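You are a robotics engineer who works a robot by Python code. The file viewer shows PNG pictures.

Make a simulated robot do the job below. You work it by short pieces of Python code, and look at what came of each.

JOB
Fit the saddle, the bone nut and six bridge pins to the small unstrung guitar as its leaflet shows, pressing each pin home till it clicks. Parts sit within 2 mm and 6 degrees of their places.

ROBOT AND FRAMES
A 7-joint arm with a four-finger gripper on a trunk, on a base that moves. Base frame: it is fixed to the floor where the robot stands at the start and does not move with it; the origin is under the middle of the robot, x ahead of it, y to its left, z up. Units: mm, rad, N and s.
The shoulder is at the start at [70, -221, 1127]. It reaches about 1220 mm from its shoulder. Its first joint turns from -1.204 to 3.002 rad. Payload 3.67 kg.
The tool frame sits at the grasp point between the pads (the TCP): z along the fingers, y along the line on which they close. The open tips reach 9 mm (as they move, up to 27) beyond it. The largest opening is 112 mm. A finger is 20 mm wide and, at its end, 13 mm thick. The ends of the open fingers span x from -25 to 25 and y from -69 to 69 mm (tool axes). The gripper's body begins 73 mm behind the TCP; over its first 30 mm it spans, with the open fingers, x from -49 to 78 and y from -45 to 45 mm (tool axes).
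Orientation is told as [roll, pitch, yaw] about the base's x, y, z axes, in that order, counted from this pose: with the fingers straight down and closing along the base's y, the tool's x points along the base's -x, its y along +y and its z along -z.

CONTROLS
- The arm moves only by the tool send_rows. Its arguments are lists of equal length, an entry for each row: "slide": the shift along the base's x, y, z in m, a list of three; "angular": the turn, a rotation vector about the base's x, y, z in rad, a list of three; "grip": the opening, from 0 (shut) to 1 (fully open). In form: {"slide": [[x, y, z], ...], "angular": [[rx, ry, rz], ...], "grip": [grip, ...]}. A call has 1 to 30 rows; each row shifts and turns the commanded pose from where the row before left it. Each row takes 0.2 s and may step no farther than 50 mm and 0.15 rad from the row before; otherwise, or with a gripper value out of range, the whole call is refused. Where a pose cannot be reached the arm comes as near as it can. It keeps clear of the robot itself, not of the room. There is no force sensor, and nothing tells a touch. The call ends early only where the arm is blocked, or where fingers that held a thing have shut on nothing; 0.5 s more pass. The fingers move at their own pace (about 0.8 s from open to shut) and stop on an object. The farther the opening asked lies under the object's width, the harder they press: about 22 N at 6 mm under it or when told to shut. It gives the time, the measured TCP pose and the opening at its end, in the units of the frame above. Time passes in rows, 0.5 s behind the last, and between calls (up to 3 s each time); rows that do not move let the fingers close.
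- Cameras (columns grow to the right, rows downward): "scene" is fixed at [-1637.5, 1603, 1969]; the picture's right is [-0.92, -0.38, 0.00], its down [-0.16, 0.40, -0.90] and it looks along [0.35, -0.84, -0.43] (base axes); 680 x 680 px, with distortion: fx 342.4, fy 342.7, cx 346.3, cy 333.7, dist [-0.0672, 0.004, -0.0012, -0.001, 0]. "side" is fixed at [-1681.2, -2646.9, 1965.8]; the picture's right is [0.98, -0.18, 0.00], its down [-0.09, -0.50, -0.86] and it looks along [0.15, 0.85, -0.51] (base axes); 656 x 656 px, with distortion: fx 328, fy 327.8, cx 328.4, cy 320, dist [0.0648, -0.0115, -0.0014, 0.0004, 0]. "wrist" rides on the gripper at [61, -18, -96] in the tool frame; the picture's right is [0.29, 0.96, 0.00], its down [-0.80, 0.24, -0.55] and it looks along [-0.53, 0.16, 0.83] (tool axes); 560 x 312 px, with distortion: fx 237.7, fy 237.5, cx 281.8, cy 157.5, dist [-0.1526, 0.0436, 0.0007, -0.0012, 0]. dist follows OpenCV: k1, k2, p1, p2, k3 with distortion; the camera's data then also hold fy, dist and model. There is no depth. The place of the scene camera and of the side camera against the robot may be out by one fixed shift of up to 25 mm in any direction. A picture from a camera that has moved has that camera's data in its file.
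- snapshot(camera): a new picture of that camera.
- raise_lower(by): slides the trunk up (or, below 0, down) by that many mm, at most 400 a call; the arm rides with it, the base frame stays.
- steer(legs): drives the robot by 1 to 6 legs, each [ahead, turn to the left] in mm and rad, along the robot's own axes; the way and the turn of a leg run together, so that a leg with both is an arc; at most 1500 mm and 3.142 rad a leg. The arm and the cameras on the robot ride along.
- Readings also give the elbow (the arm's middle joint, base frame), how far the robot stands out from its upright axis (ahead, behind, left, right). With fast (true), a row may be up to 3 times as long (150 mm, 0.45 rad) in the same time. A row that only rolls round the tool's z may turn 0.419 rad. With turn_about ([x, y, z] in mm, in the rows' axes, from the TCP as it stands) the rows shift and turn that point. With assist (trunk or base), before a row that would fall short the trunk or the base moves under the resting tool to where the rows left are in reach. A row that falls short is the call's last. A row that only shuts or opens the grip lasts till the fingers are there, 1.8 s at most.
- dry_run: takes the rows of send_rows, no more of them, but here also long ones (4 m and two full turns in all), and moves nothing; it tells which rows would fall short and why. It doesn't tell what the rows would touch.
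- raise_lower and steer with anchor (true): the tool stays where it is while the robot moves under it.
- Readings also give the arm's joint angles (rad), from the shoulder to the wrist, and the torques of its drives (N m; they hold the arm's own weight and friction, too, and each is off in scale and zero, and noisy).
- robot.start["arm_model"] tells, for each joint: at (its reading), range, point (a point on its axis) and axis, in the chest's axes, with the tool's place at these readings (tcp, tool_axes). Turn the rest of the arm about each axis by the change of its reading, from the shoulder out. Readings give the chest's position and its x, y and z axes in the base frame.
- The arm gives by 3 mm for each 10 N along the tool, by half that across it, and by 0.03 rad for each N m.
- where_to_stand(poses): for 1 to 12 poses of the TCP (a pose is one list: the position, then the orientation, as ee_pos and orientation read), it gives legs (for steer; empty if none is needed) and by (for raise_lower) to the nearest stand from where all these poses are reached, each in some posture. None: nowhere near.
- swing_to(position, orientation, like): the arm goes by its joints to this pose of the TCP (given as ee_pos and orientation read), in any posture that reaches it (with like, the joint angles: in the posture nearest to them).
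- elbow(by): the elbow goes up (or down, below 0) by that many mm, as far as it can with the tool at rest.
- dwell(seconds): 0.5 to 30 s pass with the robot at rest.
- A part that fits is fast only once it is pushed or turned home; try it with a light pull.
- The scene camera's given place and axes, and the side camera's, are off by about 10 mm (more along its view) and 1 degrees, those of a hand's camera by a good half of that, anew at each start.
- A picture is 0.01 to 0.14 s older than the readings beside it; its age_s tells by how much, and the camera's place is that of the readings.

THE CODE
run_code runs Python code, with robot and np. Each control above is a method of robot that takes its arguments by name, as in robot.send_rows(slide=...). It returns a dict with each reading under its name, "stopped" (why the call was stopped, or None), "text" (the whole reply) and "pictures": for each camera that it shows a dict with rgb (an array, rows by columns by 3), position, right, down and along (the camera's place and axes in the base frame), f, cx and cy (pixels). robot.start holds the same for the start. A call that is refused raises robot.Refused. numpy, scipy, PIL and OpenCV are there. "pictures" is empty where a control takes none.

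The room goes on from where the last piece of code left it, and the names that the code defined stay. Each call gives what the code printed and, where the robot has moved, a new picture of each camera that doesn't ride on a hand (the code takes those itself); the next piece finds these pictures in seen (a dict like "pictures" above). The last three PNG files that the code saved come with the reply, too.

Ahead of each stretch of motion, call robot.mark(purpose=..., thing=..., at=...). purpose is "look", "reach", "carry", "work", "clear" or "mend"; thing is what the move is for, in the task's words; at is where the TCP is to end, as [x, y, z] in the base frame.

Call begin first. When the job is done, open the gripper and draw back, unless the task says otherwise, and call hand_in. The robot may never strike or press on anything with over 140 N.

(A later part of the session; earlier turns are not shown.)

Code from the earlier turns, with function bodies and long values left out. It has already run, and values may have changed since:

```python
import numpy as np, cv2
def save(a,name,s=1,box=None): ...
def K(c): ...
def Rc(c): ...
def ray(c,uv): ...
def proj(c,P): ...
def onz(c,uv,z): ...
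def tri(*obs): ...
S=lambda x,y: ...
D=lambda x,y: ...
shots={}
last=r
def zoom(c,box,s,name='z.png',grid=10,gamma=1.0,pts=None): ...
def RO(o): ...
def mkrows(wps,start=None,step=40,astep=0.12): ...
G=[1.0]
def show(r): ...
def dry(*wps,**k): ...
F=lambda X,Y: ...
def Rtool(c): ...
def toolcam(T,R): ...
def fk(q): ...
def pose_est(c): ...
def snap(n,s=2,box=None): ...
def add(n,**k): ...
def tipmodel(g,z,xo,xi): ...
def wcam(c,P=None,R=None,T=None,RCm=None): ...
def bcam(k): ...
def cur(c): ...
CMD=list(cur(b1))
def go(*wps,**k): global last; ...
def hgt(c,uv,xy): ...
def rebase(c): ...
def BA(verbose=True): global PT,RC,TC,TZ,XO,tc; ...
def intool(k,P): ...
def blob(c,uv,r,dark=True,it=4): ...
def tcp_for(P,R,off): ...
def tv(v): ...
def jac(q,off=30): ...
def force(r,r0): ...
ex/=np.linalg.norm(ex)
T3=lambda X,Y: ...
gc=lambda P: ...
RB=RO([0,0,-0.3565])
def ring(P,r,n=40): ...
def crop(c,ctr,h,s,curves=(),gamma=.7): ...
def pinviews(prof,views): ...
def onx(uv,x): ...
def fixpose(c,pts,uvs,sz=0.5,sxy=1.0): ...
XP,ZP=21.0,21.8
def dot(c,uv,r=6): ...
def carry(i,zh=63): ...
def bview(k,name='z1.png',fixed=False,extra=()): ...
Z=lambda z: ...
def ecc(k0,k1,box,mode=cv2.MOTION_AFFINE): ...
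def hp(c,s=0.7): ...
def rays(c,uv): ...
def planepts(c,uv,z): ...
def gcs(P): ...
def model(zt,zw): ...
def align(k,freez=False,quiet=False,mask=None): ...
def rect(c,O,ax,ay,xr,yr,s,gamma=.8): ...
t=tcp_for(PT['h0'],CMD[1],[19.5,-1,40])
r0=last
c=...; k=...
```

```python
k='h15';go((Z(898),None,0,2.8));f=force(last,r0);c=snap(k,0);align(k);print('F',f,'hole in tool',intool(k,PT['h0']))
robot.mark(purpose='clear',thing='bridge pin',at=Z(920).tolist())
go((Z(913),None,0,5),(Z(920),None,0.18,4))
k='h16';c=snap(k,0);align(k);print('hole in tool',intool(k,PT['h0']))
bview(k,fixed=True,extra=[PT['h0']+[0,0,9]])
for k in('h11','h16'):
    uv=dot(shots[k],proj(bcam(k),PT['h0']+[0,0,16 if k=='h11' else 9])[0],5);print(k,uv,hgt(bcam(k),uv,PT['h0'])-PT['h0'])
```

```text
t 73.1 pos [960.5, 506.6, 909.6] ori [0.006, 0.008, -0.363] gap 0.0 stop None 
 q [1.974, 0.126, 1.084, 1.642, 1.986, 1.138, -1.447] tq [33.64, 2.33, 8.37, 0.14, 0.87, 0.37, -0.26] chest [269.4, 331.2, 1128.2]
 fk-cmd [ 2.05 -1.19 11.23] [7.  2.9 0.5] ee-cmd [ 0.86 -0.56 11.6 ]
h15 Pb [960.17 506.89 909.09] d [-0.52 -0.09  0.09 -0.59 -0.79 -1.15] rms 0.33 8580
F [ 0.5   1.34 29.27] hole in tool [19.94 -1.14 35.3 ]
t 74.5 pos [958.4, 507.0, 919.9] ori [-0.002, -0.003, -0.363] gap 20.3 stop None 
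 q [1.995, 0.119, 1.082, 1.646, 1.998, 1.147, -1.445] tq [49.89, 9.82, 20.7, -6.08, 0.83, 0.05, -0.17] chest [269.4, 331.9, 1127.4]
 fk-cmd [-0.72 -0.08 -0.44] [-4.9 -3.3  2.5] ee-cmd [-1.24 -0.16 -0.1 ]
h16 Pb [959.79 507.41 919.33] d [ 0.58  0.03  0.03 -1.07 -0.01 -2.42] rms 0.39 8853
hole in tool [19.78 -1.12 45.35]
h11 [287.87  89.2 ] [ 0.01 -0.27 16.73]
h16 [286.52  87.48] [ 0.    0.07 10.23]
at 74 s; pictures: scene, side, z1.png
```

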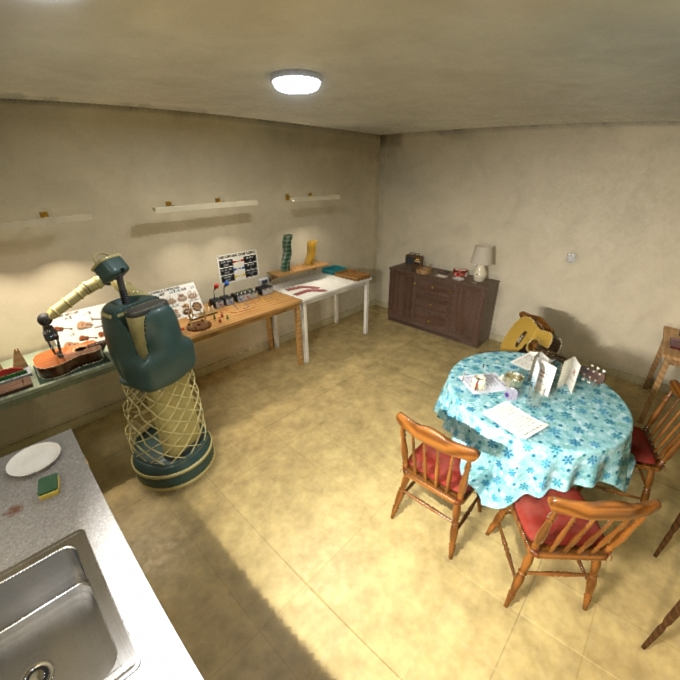

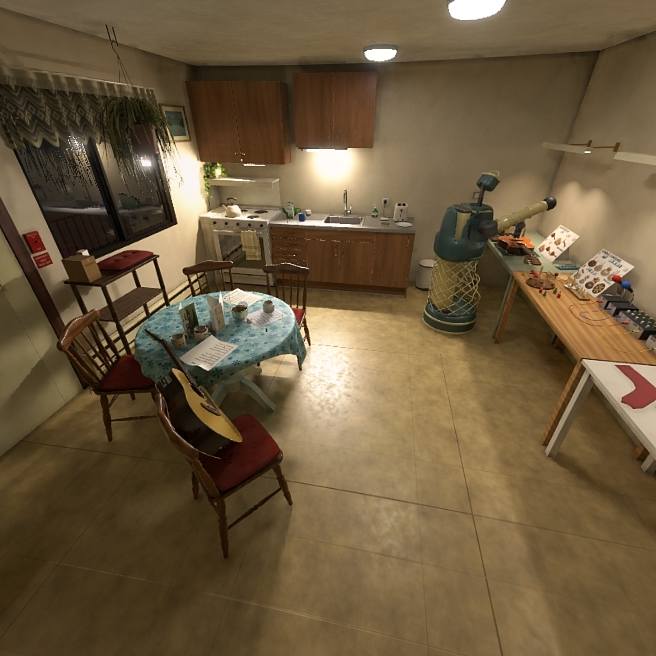

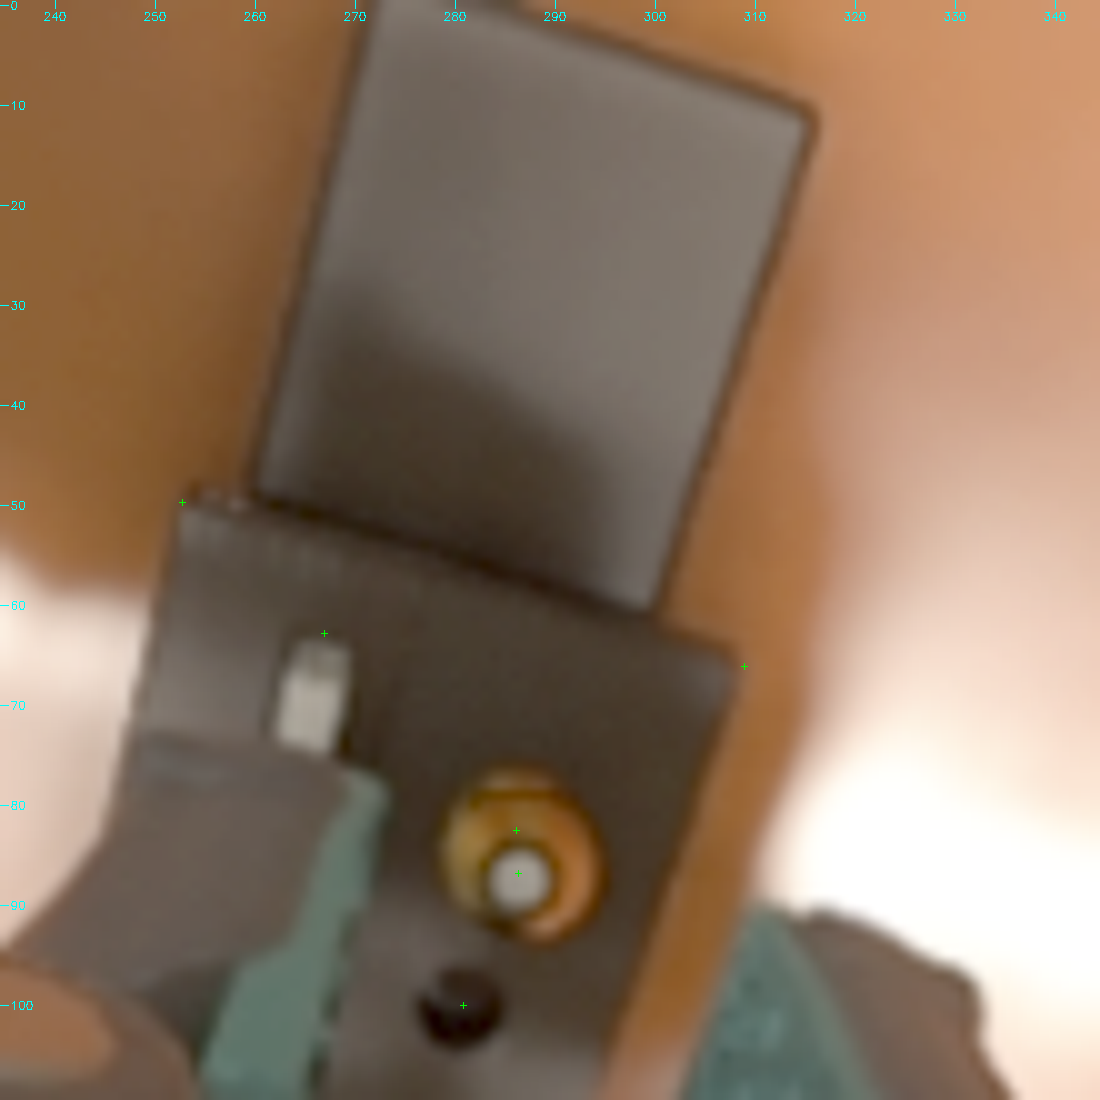

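```python
rebase(shots['h16'])
RY=RO([0,0,-0.3565+1.3])
tg=tcp_for(PT['h0'],RY,[21,0,31.5])
robot.mark(purpose='reach',thing='bridge pin',at=tg.tolist())
wps=[(tcp_for(PT['h0'],RO([0,0,-0.3565+a]),[21,0,45]),RO([0,0,-0.3565+a]),0.13,49) for a in np.linspace(0,1.3,11)[1:]]
print(robot.dry_run(**mkrows(wps,start=(CMD[0],CMD[1],G[0]),astep=.145))['text'])
go(*wps,astep=.145)
c=snap('h17',2);print(c['P'])
zoom(c,(235,20,345,130),10,'z1.png',gamma=0.55,pts=proj(wcam(c),[PT[n] for n in('brL','brR','slN','h0','h1','h2','h3','h4','h5')]+[PT['h0']+[0,0,10]]))
```

```text
every row is in reach
t 76.8 pos [953.3, 530.2, 920.5] ori [0.004, 0.004, 0.95] gap 14.8 stop None 
 q [1.88, 0.131, 1.229, 1.621, 1.883, 1.271, -2.697] tq [50.5, 5.65, 25.05, -3.4, 0.9, 0.01, -0.33] chest [269.6, 332.0, 1127.0]
 fk-cmd [-0.32 -0.56  1.97] [-0.2  6.4  7.1] ee-cmd [-0.   -0.03  1.57]
[953.23 530.02 920.06]
at 77 s; pictures: scene, side, h17.png, z1.png
```

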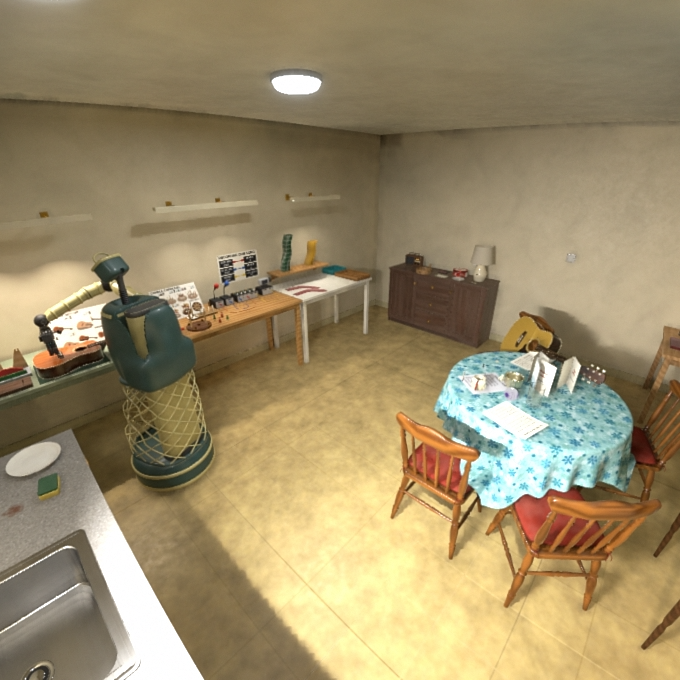

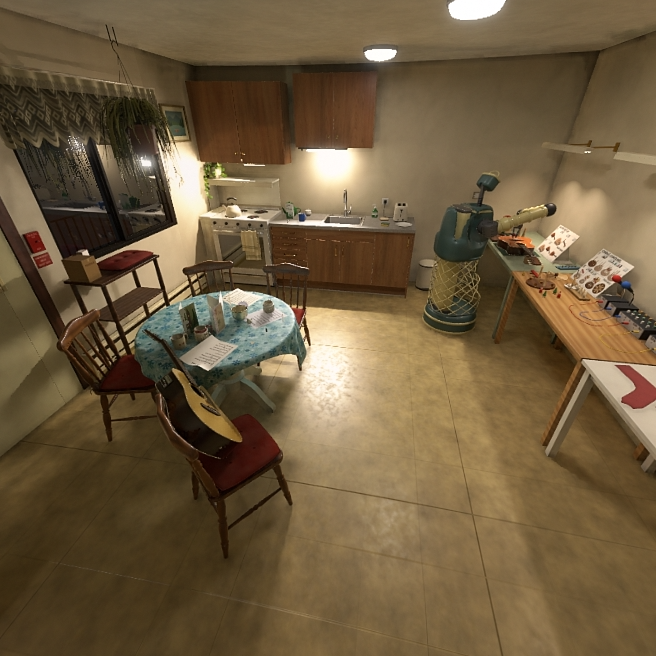

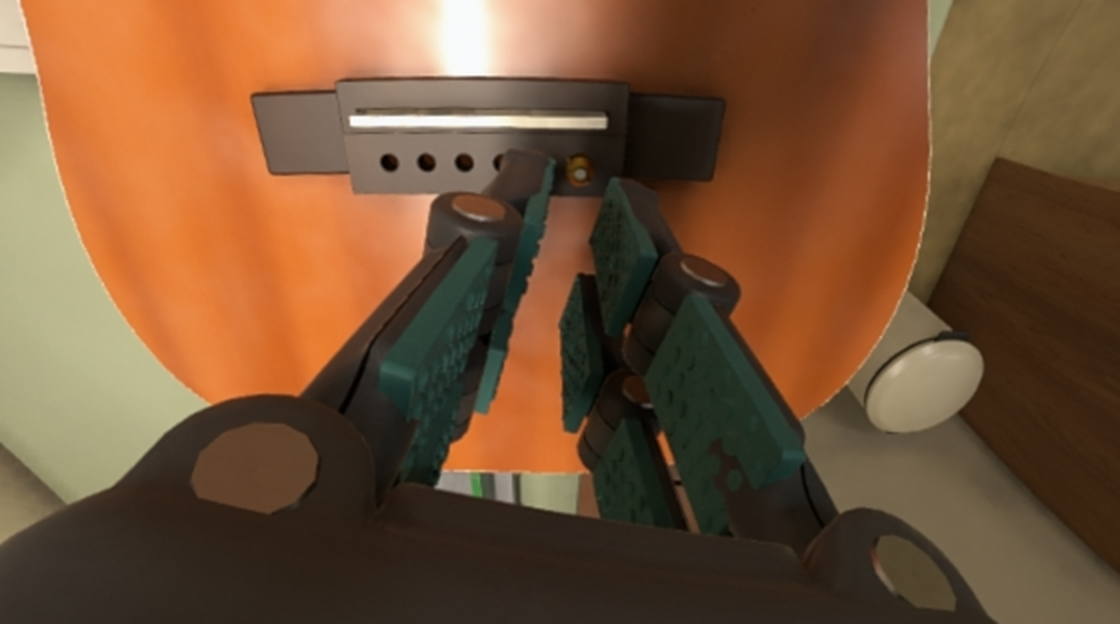

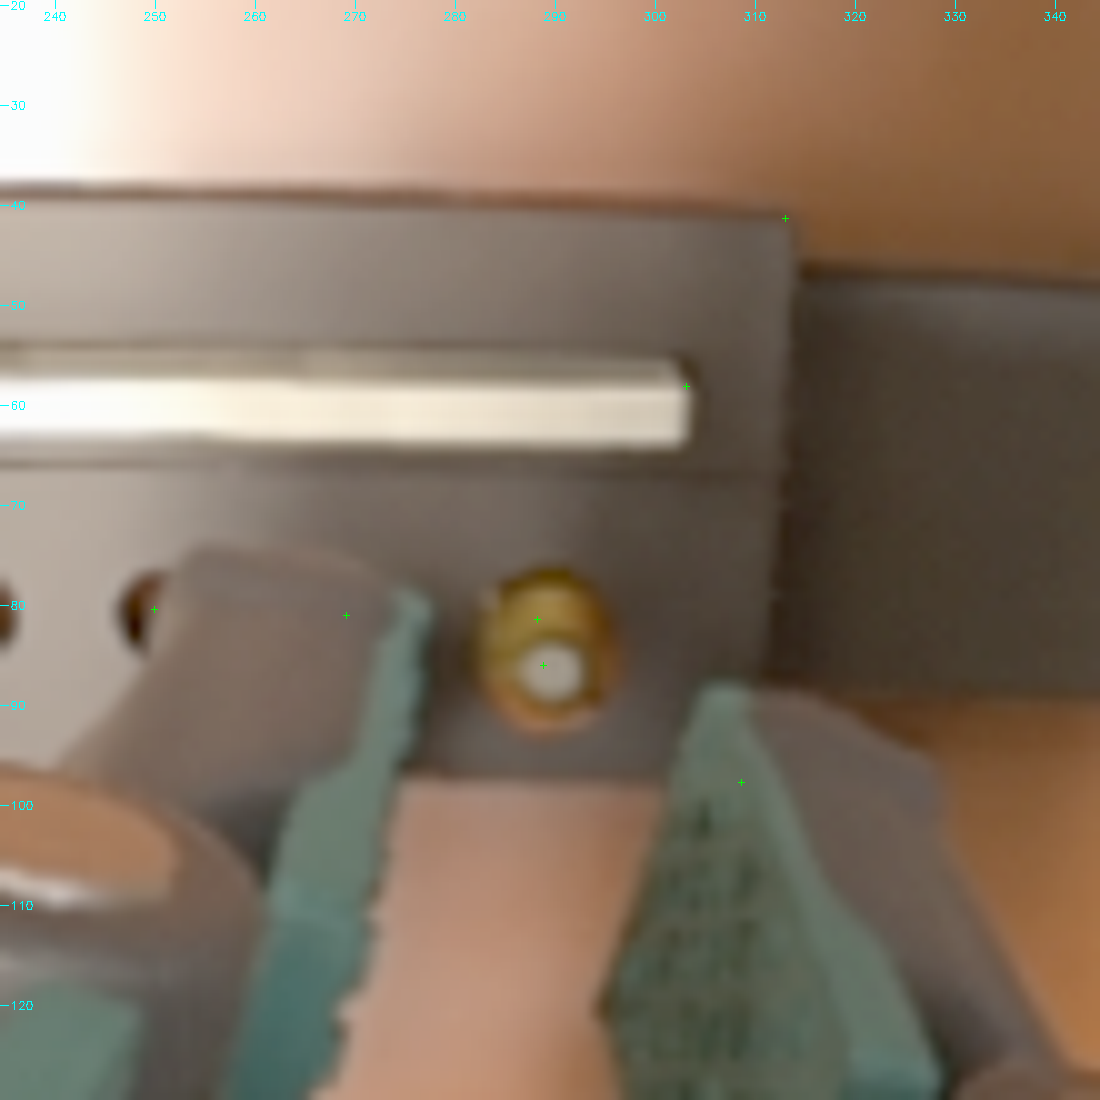

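```python
top0=PT['h0']+[0,0,10]
def fixY(k):
    c=shots[k];w_=wcam(c)
    uv=[blob(c,proj(w_,PT[n])[0],7.5)[0] for n in('h3','h4','h5')];d=dot(c,proj(w_,top0)[0],5)
    fixpose(c,[PT['h3'],PT['h4'],PT['h5'],top0],uv+[d]);print(np.array(uv),d,intool(k,top0))
fixY('h17');rebase(shots['h17'])
tg=tcp_for(top0,CMD[1],[21,0,21.3])
go((tg,None,0.13,5),(tg,None,0.13),(tg,None,0));r0=last
c=snap('h18',0);fixY('h18')
robot.mark(purpose='work',thing='bridge pin',at=(tg+[0,0,3]).tolist())
go((tg+[0,0,3.2],None,0,1.6));print('F',force(last,r0))
c=snap('h19',0);fixY('h19')
print(ecc('h18','h19',(110,30,250,100)),ecc('h18','h19',(315,35,380,85),0))
save(np.clip(128+3*(shots['h19']['rgb'].astype(float)-shots['h18']['rgb']),0,255).astype(np.uint8),'z2.png',2.5)
```

```text
fix [ 0.29 -0.41 -0.11] P [953.52 529.61 919.95] rpy [  5.23   4.3  950.74] res [ 0.33  0.06 -0.06  0.01 -0.12 -0.06 -0.16 -0.02]
[[231.66  80.96]
 [212.77  80.9 ]
 [194.23  80.96]] [289.69  86.66] [20.47  0.5  36.12]
t 78.2 pos [952.1, 530.2, 902.5] ori [0.007, 0.004, 0.949] gap 7.8 stop None 
 q [1.864, 0.129, 1.216, 1.623, 1.869, 1.255, -2.69] tq [51.08, 7.37, 25.98, -3.39, 0.65, -0.11, -0.17] chest [269.5, 331.9, 1127.0]
 fk-cmd [-0.85 -1.62 -0.76] [ 0.2  2.  -3.1] ee-cmd [-1.22 -0.13 -2.64]
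 fix [ 0.79  0.04 -0.07] P [952.94 529.91 903.45] rpy [  7.14   4.71 948.07] res [ 0.41  0.07 -0.06  0.1  -0.19 -0.03 -0.18 -0.13]
[[224.93  88.97]
 [204.06  88.9 ]
 [183.71  89.11]] [289.48  95.77] [20.44 -0.15 19.62]
t 79.1 pos [951.8, 528.7, 905.1] ori [0.007, 0.002, 0.949] gap 7.8 stop None 
 q [1.866, 0.131, 1.218, 1.625, 1.869, 1.255, -2.69] tq [55.48, 8.81, 28.07, -4.79, 0.7, 0.01, -0.34] chest [269.8, 331.9, 1126.9]
 fk-cmd [-0.86 -1.85 -1.83] [ 2.2  0.4 -2.6] ee-cmd [-1.52 -1.63 -3.24]
F [-0.03  0.69 -5.97]
 fix [ 0.73  0.38 -0.52] P [952.82 529.61 905.36] rpy [  7.06   1.87 949.24] res [ 0.4   0.27 -0.02  0.3  -0.09  0.15 -0.26 -0.68]
[[225.71  88.12]
 [205.06  88.02]
 [184.89  88.22]] [289.47  95.69] [20.18 -0.06 21.47]
(0.99, array([ 1.37, -0.64]), 0.9904) (0.91, array([-0.36, -0.41]), 1.0)
at 79 s; pictures: scene, side, z2.png
```

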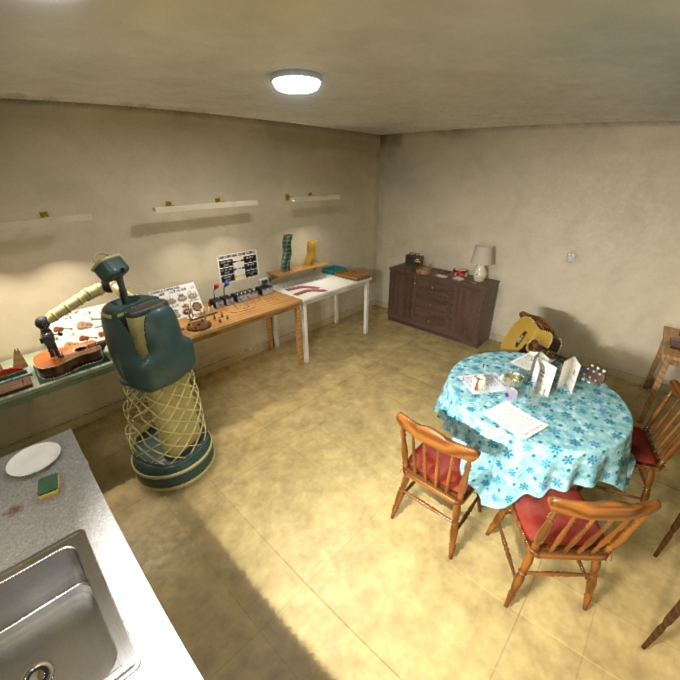

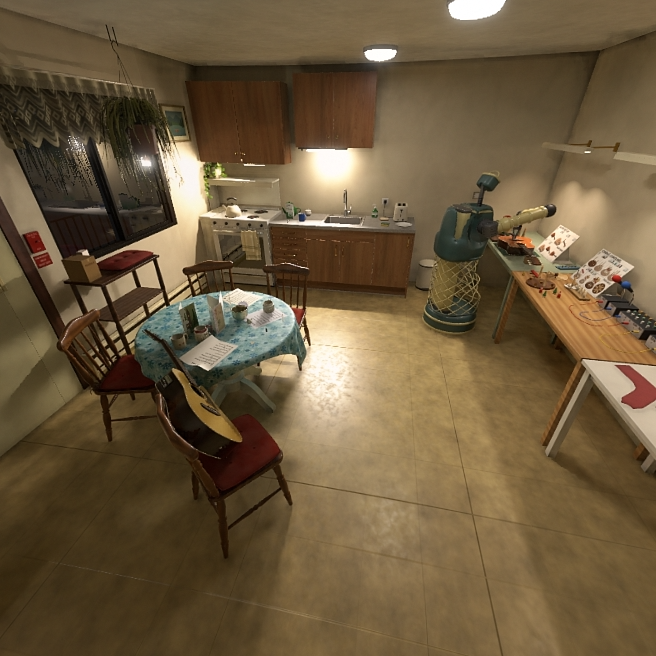

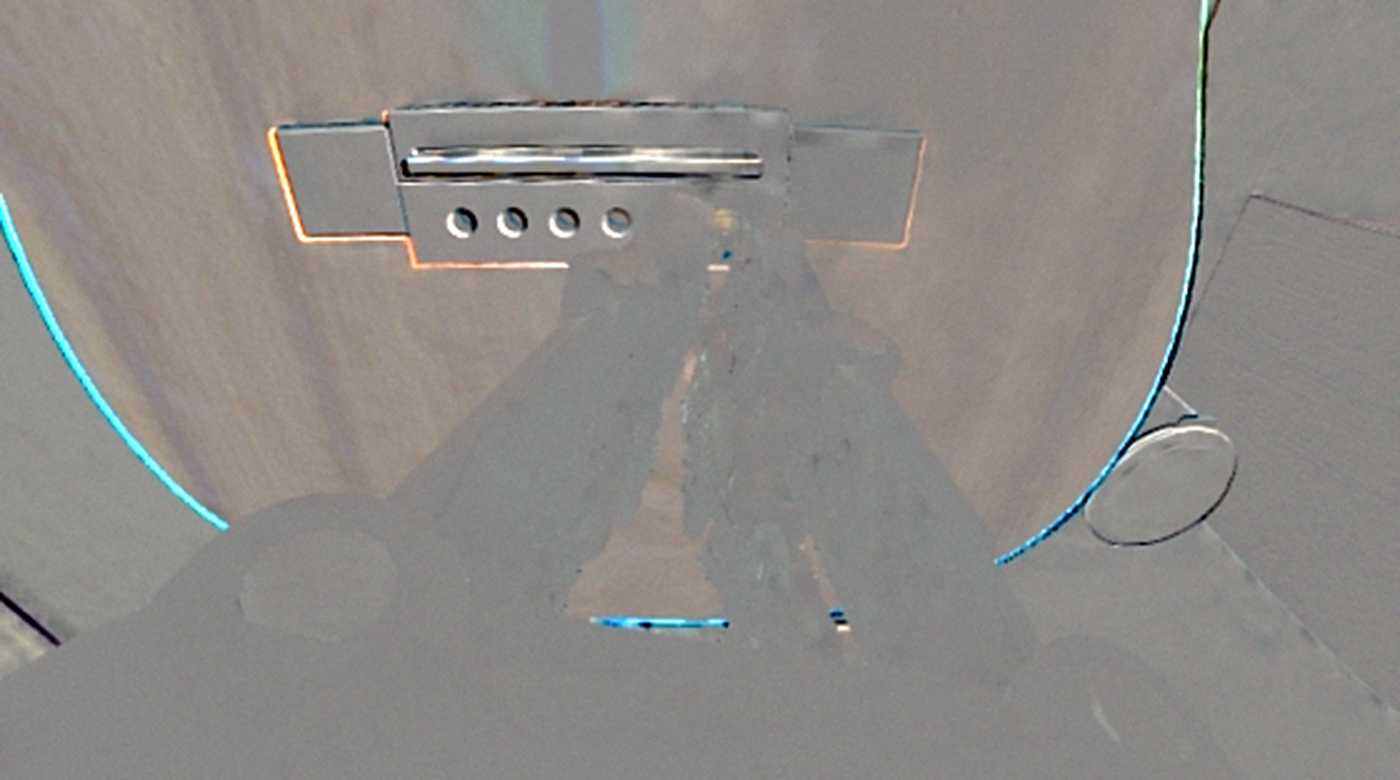

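```python
def zY(k):
    c=shots[k];w_=wcam(c)
    uv=[blob(c,proj(w_,PT[n])[0],7.5)[0] for n in('h3','h4','h5')];d=dot(c,(289.5,95.7),5)
    a=ecc('h18',k,(110,30,250,100));b=ecc('h18',k,(340,40,385,105),0)
    print(k,'h5',uv[2],'dot',d,'ecc',a[1],a[2],b[1],'dz~',round((a[1][0]-b[1][0])/1.22,2),'P',c['P'],'cmd',CMD[0][2].round(2))
c=snap('h20',0);zY('h19');zY('h20')
go((tg+[0,0,0.6],None,0,1.6));print('F',force(last,r0));c=snap('h21',0);zY('h21')
```

```text
h19 h5 [184.89  88.22] dot [289.47  95.69] ecc [ 1.37 -0.64] 0.9904 [-0.85 -0.56] dz~ 1.82 P [952.09 529.23 905.88] cmd 908.34
h20 h5 [184.89  88.22] dot [289.47  95.71] ecc [ 1.37 -0.64] 0.9903 [-0.87 -0.55] dz~ 1.84 P [952.09 529.23 905.88] cmd 908.34
t 79.6 pos [952.0, 528.9, 905.0] ori [0.008, 0.004, 0.949] gap 7.8 stop None 
 q [1.866, 0.129, 1.218, 1.621, 1.869, 1.257, -2.69] tq [51.62, 7.46, 24.63, -5.01, 0.71, 0.06, -0.44] chest [269.6, 331.9, 1127.1]
 fk-cmd [ 0.39 -1.31  1.1 ] [ 0.6 -0.6 -4.4] ee-cmd [-1.32 -1.43 -0.74]
F [-0.1   0.84  0.78]
h21 h5 [185.03  87.8 ] dot [289.48  95.7 ] ecc [ 1.47 -0.99] 0.9879 [-0.83 -0.63] dz~ 1.89 P [952.9  529.82 905.68] cmd 905.74
at 80 s; pictures: scene, side
```

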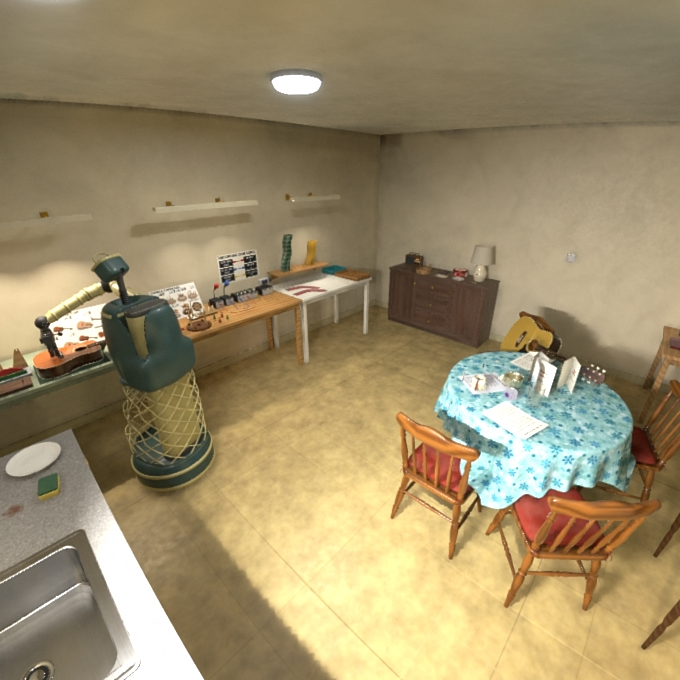

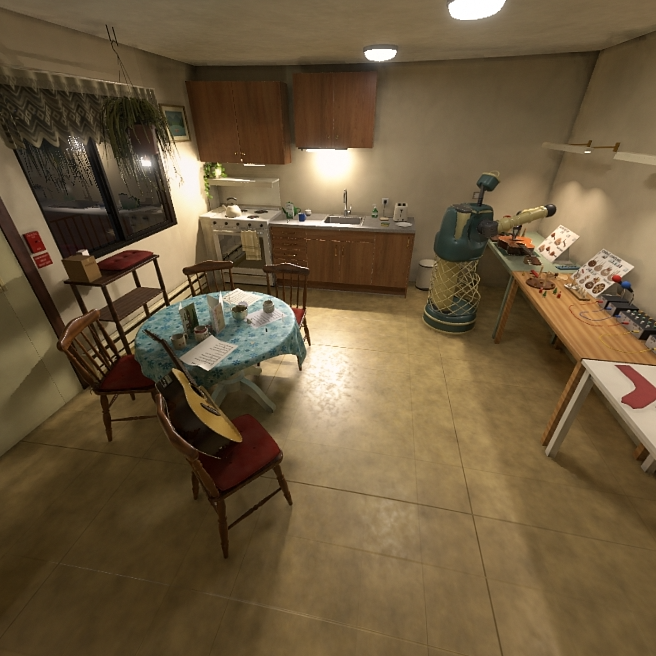

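```python
for dz,k in((-3.5,'h22'),(-6.5,'h23'),(-10,'h24')):
    go((tg+[0,0,dz],None,0,2.1));print('F',force(last,r0));c=snap(k,0);zY(k)
zoom(c,(235,20,345,130),10,'z1.png',gamma=0.55)
```

```text
t 80.3 pos [952.8, 529.8, 903.8] ori [0.006, 0.006, 0.947] gap 7.8 stop None 
 q [1.864, 0.127, 1.216, 1.62, 1.869, 1.258, -2.691] tq [47.62, 6.68, 22.13, -3.76, 0.63, -0.04, -0.27] chest [269.2, 331.8, 1127.1]
 fk-cmd [-0.17 -1.28  2.92] [-2.7  1.5 -2.9] ee-cmd [-0.52 -0.53  2.16]
F [-0.3   0.45  6.83]
h22 h5 [184.09  89.11] dot [289.53  95.56] ecc [0.45 0.07] 0.9972 [-0.2   0.22] dz~ 0.53 P [952.91 529.77 904.09] cmd 901.64
t 80.8 pos [952.8, 530.0, 903.3] ori [0.006, 0.008, 0.949] gap 7.8 stop None 
 q [1.862, 0.124, 1.216, 1.616, 1.869, 1.26, -2.691] tq [44.22, 2.38, 18.05, -2.64, 0.89, -0.76, -0.39] chest [268.9, 331.6, 1127.1]
 fk-cmd [ 0.22 -0.22  4.9 ] [-4.6  2.4 -3.7] ee-cmd [-0.52 -0.33  4.66]
F [ 0.15 -2.38 15.96]
h23 h5 [183.78  89.18] dot [289.48  95.52] ecc [0.21 0.09] 0.9994 [0.09 0.37] dz~ 0.09 P [953.11 530.28 903.1 ] cmd 898.64
t 81.4 pos [953.3, 529.1, 901.9] ori [0.001, 0.005, 0.95] gap 7.8 stop None 
 q [1.862, 0.126, 1.215, 1.62, 1.864, 1.257, -2.688] tq [39.81, 3.94, 14.33, -1.27, 1.15, -0.15, -0.39] chest [268.8, 331.4, 1126.3]
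 fk-cmd [ 0.15 -1.11  7.6 ] [-3.7 -1.3 -3.7] ee-cmd [-0.02 -1.23  6.76]
F [ 1.41  0.1  21.98]
h24 h5 [183.1   90.04] dot [289.48  96.75] ecc [-0.52  0.72] 1.0067 [1.16 1.16] dz~ -1.38 P [952.97 529.85 902.35] cmd 895.14
at 81 s; pictures: scene, side, z1.png
```

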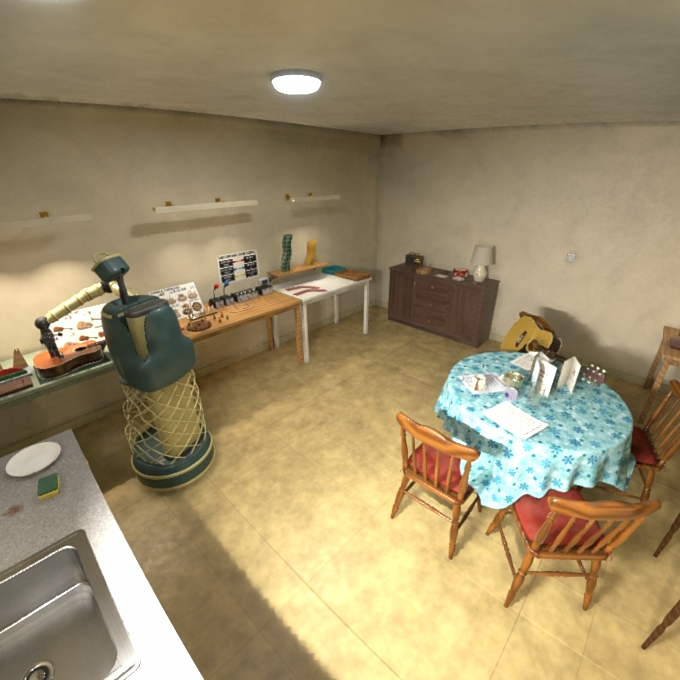

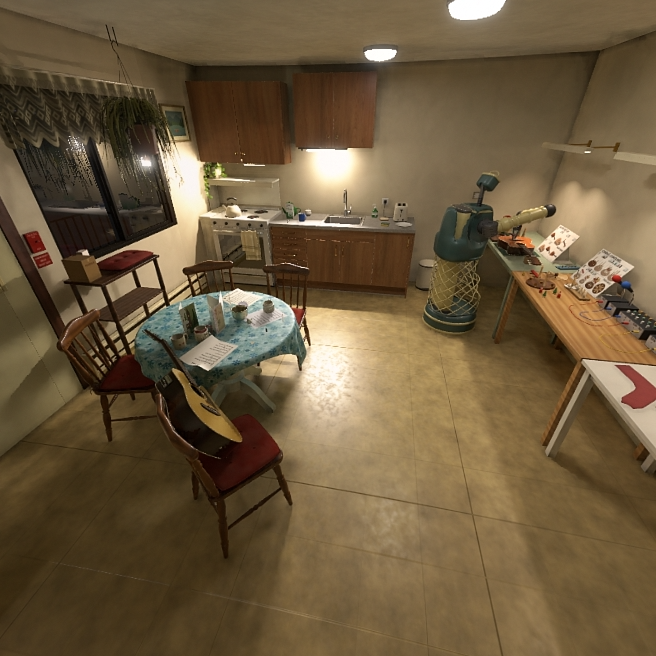

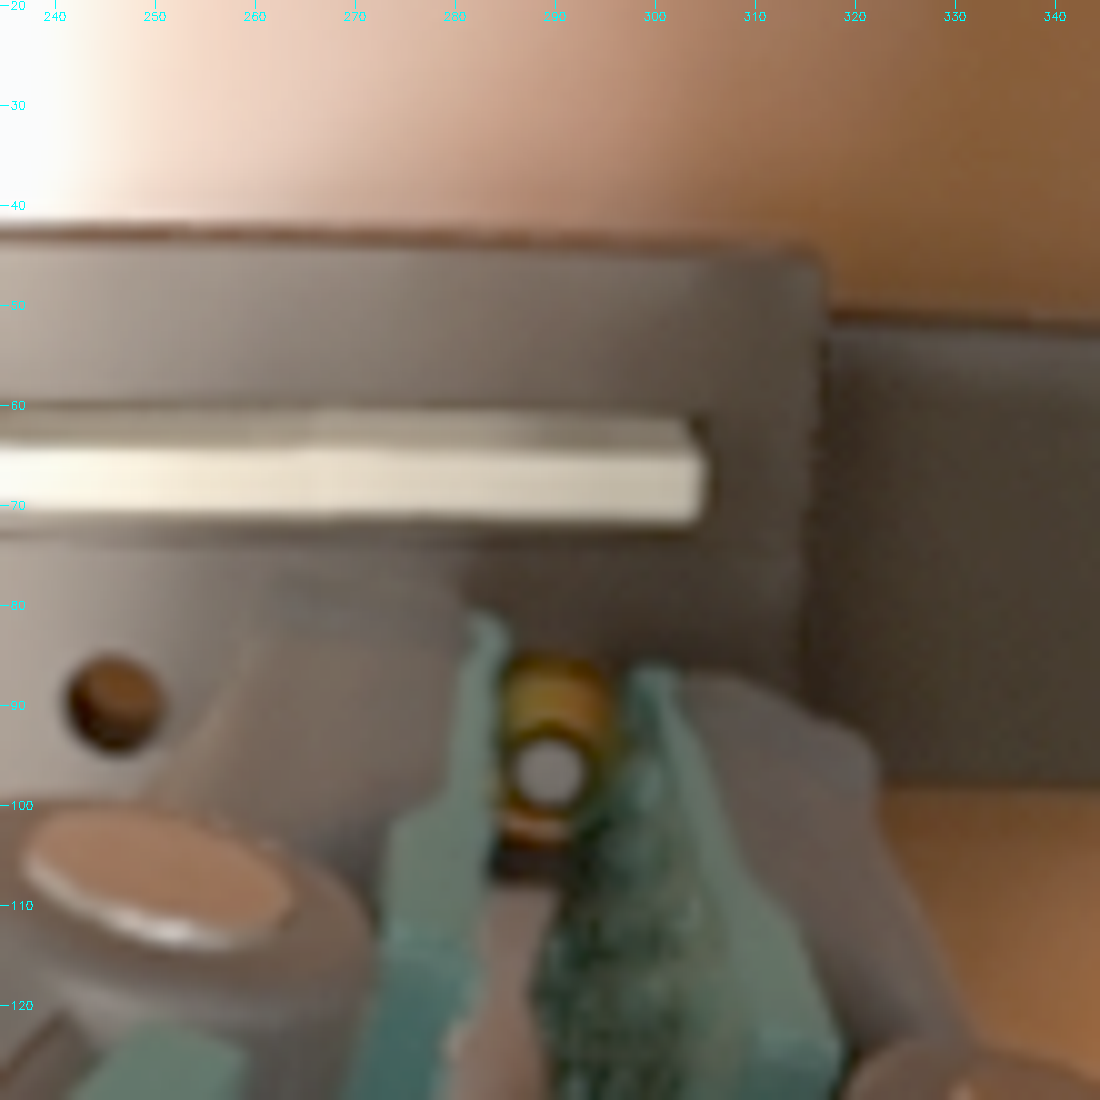

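```python
def dzY(k,k0):
    a=ecc(k0,k,(110,30,250,100));b=ecc(k0,k,(340,40,385,105),0);return (a[1][0]-b[1][0])/1.22
for z,k in((904.4,'h25'),(905.4,'h26'),(906.2,'h27')):
    go((np.r_[tg[:2],z],None,0,3.2));print('F',force(last,r0));c=snap(k,0);zY(k)
    if k!='h25' and dzY(k,'h25')>0.5: break
```

```text
t 82.2 pos [953.4, 529.1, 902.0] ori [0.005, 0.005, 0.948] gap 7.8 stop None 
 q [1.862, 0.127, 1.216, 1.621, 1.866, 1.255, -2.688] tq [54.01, 6.92, 28.18, -4.11, 0.95, -0.5, -0.38] chest [270.0, 331.5, 1126.6]
 fk-cmd [-0.42 -0.72 -1.22] [-0.4  0.5 -4.1] ee-cmd [ 0.08 -1.23 -2.4 ]
F [ 0.69 -1.56 -3.98]
h25 h5 [183.11  90.08] dot [289.41  96.78] ecc [-0.55  0.75] 1.0076 [1.1  1.09] dz~ -1.36 P [953.32 529.62 902.44] cmd 904.4
t 82.5 pos [953.4, 529.1, 902.0] ori [0.005, 0.002, 0.95] gap 7.8 stop None 
 q [1.862, 0.127, 1.216, 1.623, 1.866, 1.255, -2.688] tq [56.38, 7.04, 29.06, -4.25, 0.9, -0.55, -0.3] chest [270.0, 331.5, 1126.7]
 fk-cmd [-1.48 -0.68 -2.5 ] [-0.9  1.2 -2.3] ee-cmd [ 0.08 -1.23 -3.4 ]
F [ 0.44 -1.64 -6.47]
h26 h5 [183.12  90.01] dot [289.4   96.75] ecc [-0.53  0.68] 1.0072 [1.09 1.09] dz~ -1.33 P [952.95 529.66 902.35] cmd 905.4
t 83.0 pos [952.5, 529.7, 902.3] ori [0.005, 0.002, 0.95] gap 7.8 stop None 
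 q [1.864, 0.127, 1.216, 1.623, 1.866, 1.255, -2.688] tq [55.12, 6.6, 29.74, -3.87, 1.01, -0.63, -0.24] chest [270.2, 331.5, 1126.8]
 fk-cmd [-1.03 -0.68 -2.07] [-0.9 -0.8 -2.3] ee-cmd [-0.82 -0.63 -3.9 ]
F [ 0.99 -2.21 -6.3 ]
h27 h5 [183.46  89.28] dot [289.38  96.82] ecc [-0.16  0.01] 1.0051 [0.72 0.52] dz~ -0.72 P [952.42 530.4  903.2 ] cmd 906.2
at 83 s; pictures: scene, side
```

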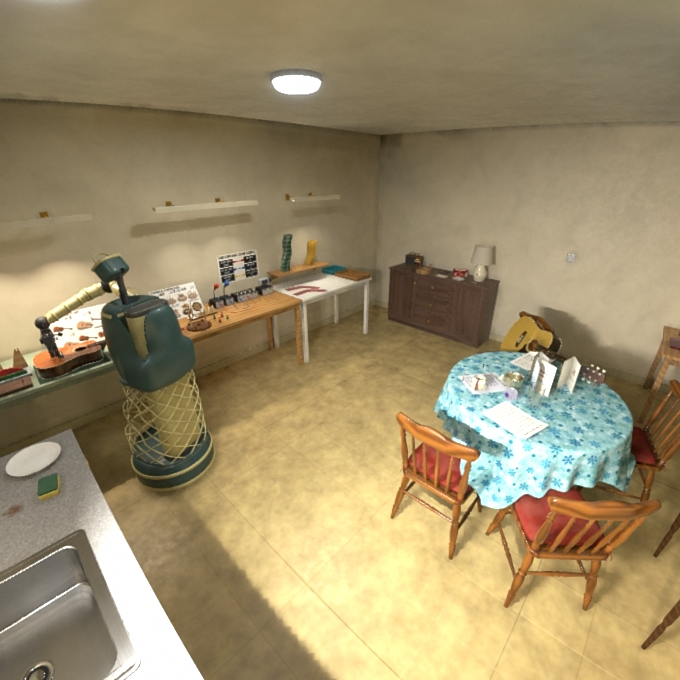

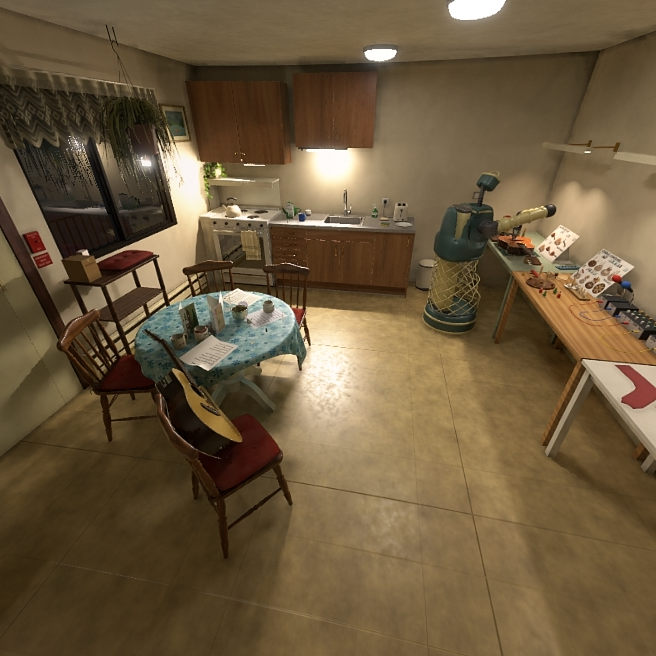

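```python
k='h28';go((np.r_[tg[:2],896],None,0,3.5));print('F',force(last,r0));c=snap(k,0);zY(k)
```

```text
t 83.8 pos [953.3, 530.1, 902.7] ori [0.001, 0.005, 0.949] gap 7.8 stop None 
 q [1.861, 0.126, 1.215, 1.62, 1.862, 1.255, -2.69] tq [38.52, 3.49, 15.4, -0.06, 1.36, -0.19, -0.26] chest [268.7, 331.7, 1126.9]
 fk-cmd [ 0.41 -0.74  6.11] [-2.1 -2.5 -1.1] ee-cmd [-0.02 -0.23  6.7 ]
F [ 2.51 -0.46 21.68]
h28 h5 [183.06  89.58] dot [289.38  96.86] ecc [-0.58  0.23] 1.0076 [1.32 0.84] dz~ -1.55 P [953.38 530.27 902.23] cmd 896.0
at 84 s; pictures: scene, side
```

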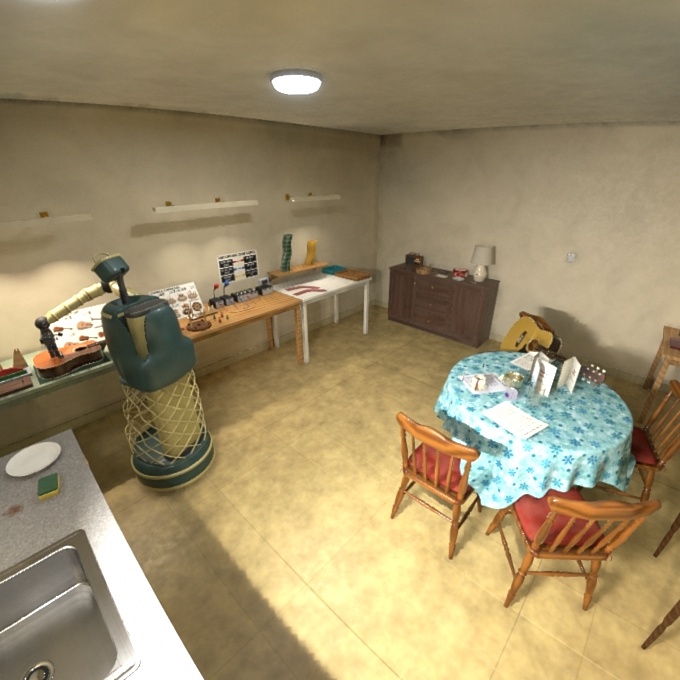

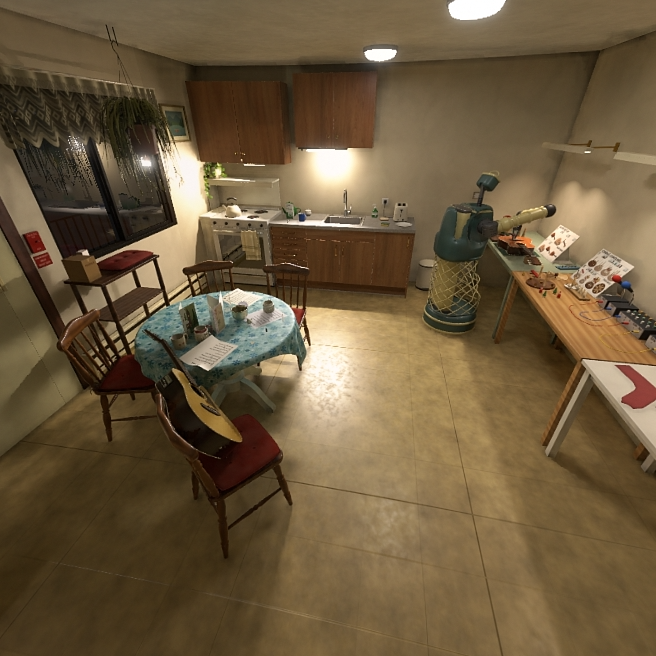

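```python
t=np.r_[tg[:2],902.8]
robot.mark(purpose='clear',thing='bridge pin',at=(t+[0,0,25]).tolist())
go((t,None,0,4),(t,None,0.14),(t,None,0.14),(t+[0,0,25],None,0.14,9))
gP=tcp_for(PT['dot4'],RB,[XP,0,21.0])
robot.mark(purpose='reach',thing='bridge pin',at=gP.tolist())
go(([925,425,942],RO([0,0,0.7]),0.6))
c=snap('i0',2)
w_=wcam(c);q=proj(w_,PT['h2'])[0].astype(int);print(q)
zoom(c,(q[0]-60,q[1]-45,q[0]+60,q[1]+35),10,'z1.png',gamma=0.6,pts=proj(w_,[PT[n] for n in('h1','h2','h3','h4','h5')]))
```

```text
t 86.2 pos [953.5, 529.7, 926.5] ori [0.0, -0.002, 0.949] gap 15.4 stop None 
 q [1.887, 0.134, 1.236, 1.627, 1.88, 1.276, -2.691] tq [51.45, 7.74, 24.6, -3.86, 0.99, 0.08, -0.61] chest [270.8, 332.6, 1126.8]
 fk-cmd [-1.15 -0.67  0.19] [ 0.9 -8.2 -0.5] ee-cmd [ 0.18 -0.63 -1.3 ]
t 87.2 pos [923.6, 424.5, 940.0] ori [0.002, -0.006, 0.698] gap 67.7 stop None 
 q [1.969, 0.33, 1.18, 1.852, 1.876, 1.232, -2.435] tq [48.6, 3.99, 24.29, -4.54, 0.91, 0.08, -0.44] chest [270.8, 332.6, 1127.0]
 fk-cmd [-1.99 -1.12 -0.33] [ 4.5 -4.5 -3.4] ee-cmd [-1.4 -0.5 -2. ]
[291 193]
at 87 s; pictures: scene, side, i0.png, z1.png
```

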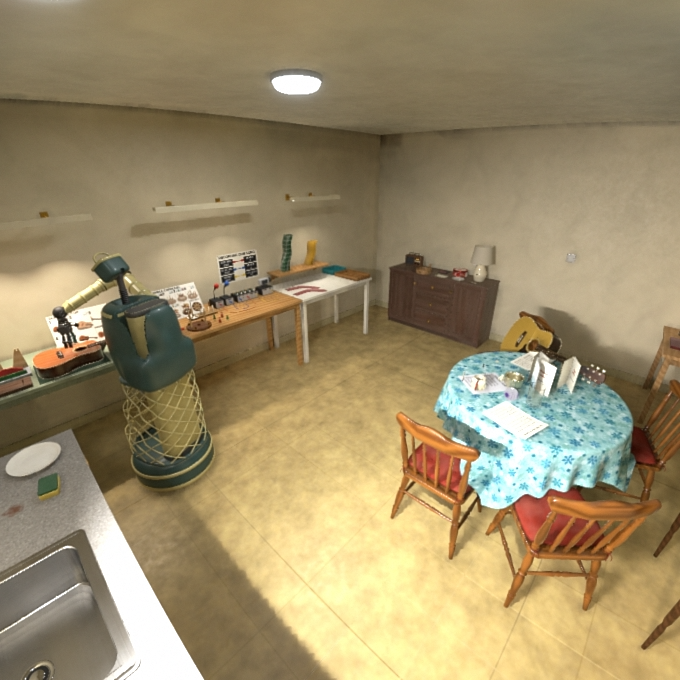

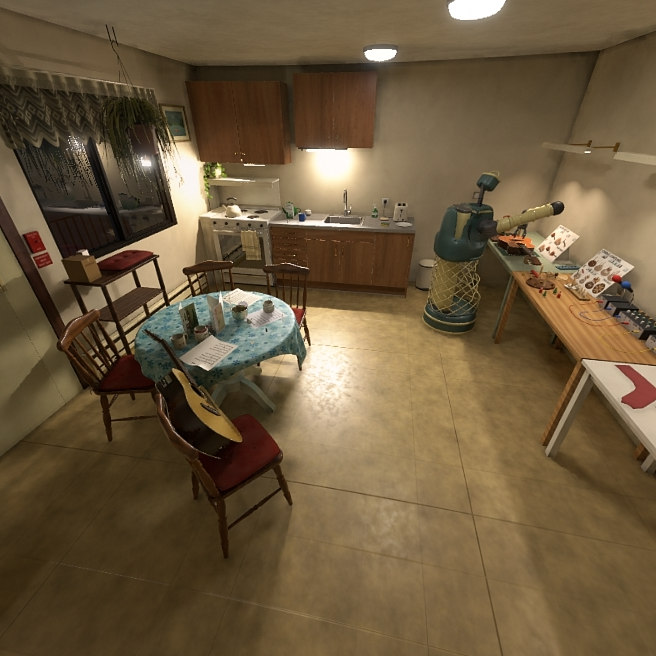

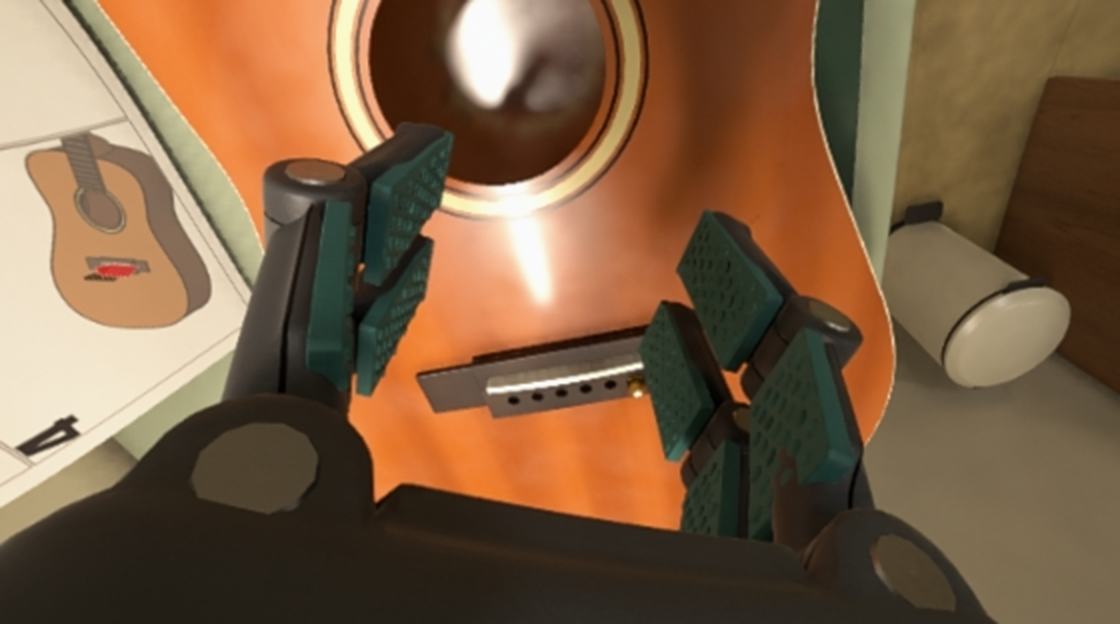

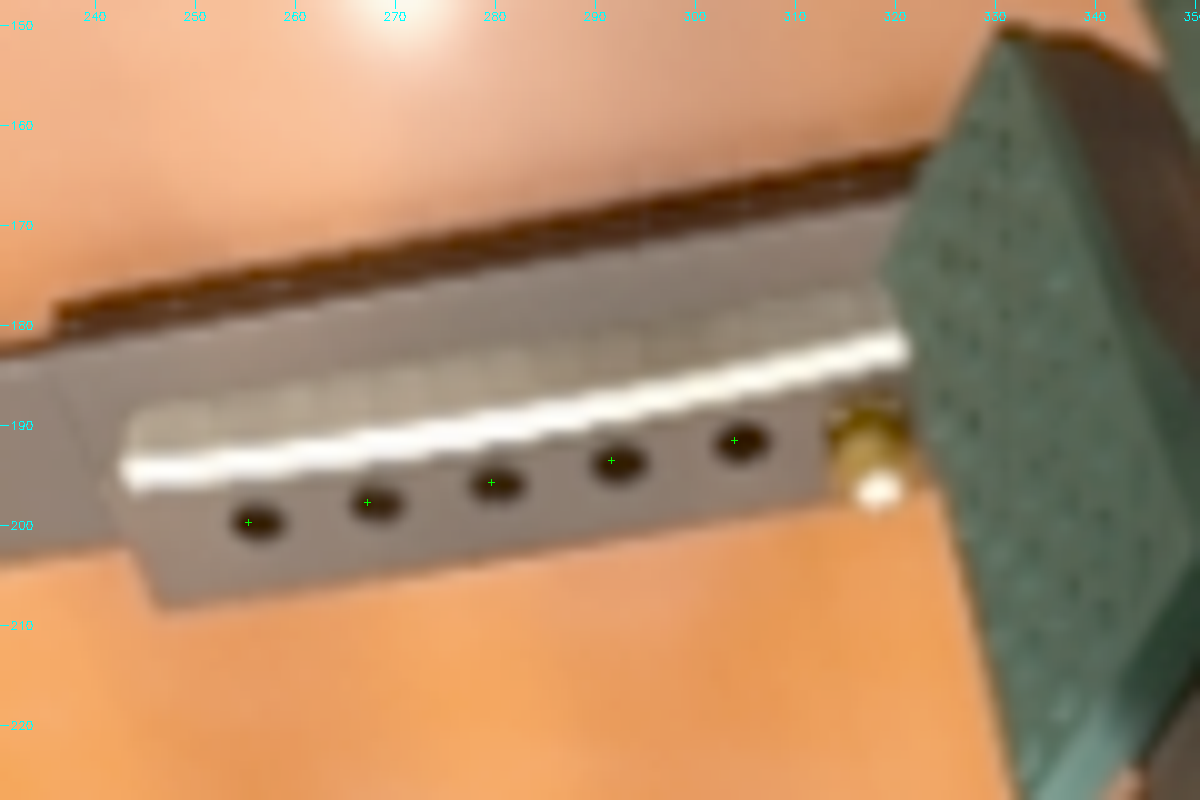

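```python
c=shots['i0'];w_=wcam(c);ns=['h1','h2','h3','h4','h5']
fixpose(c,[PT[n] for n in ns],[blob(c,proj(w_,PT[n])[0]+[.7,.2],3.6)[0] for n in ns]);I0=bcam('i0')
print(hgt(I0,(318.3,196.6),PT['h0'])-PT['h0'],hgt(I0,(243,194.8),PT['slF']-ex)-PT['slF'],hgt(I0,(321,181.8),PT['slN']+ex)-PT['slN'])
def reach(j):
    gP=tcp_for(PT['dot%d'%j],RB,[XP,0,21.3]);robot.mark(purpose='reach',thing='bridge pin',at=gP.tolist())
    p=CMD[0];w0=[] if p[2]>935 else [(p+[-3,-35,30],RB,0.18,25)]
    a=gP+(np.array([975,-60,965])-gP)*[.5,.45,.7]
    go(*w0,([940,30,975],RB,0.18,45),(a,RB,0.18,45),(gP+[0,0,26],RB,0.18,35),(gP+[0,0,11],RB,0.18,7.6))
    k='g%d_0'%j;c=snap(k,0);ns=['dot%d'%i for i in(j-1,j) if i>=0]
    uv=[dot(c,proj(wcam(c),PT[n])[0]) for n in ns]
    fixpose(c,[PT[n] for n in ns],uv);print(uv,intool(k,PT['dot%d'%j]))
    zoom(c,(240,0,340,130),7,'z1.png',gamma=0.7,pts=uv)
rebase(c);reach(4)
```

```text
fix [ 0.43 -0.74  0.11] P [923.62 423.98 940.38] rpy [  1.17  -6.22 696.88] res [ 0.05 -0.08 -0.02 -0.12  0.23 -0.01 -0.13  0.07 -0.18  0.14]
[ 0.21 -0.08  9.41] [-0.54 -0.07  6.48] [ 3.56 -1.23  6.75]
t 91.7 pos [1114.6, -168.2, 845.7] ori [-0.002, 0.003, -0.352] gap 20.2 stop None 
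 q [1.92, 0.915, 0.878, 1.365, 1.876, 1.227, -2.457] tq [47.55, -11.38, 22.88, -3.87, 0.87, 0.06, -0.24] chest [270.4, 330.3, 1127.0]
 fk-cmd [ 0.2  -0.55  0.96] [-2.9  2.6  1.3] ee-cmd [ 2.74 -0.62 -0.78]
 fix [-0.6   0.41 -0.11] P [1112.5  -167.42  845.75] rpy [  -2.75    2.26 -353.67] res [-0.06  0.03  0.08 -0.06]
[array([296.82,  33.26]), array([288.99,  86.96])] [21.47 -0.23 31.62]
at 92 s; pictures: scene, side, z1.png
```

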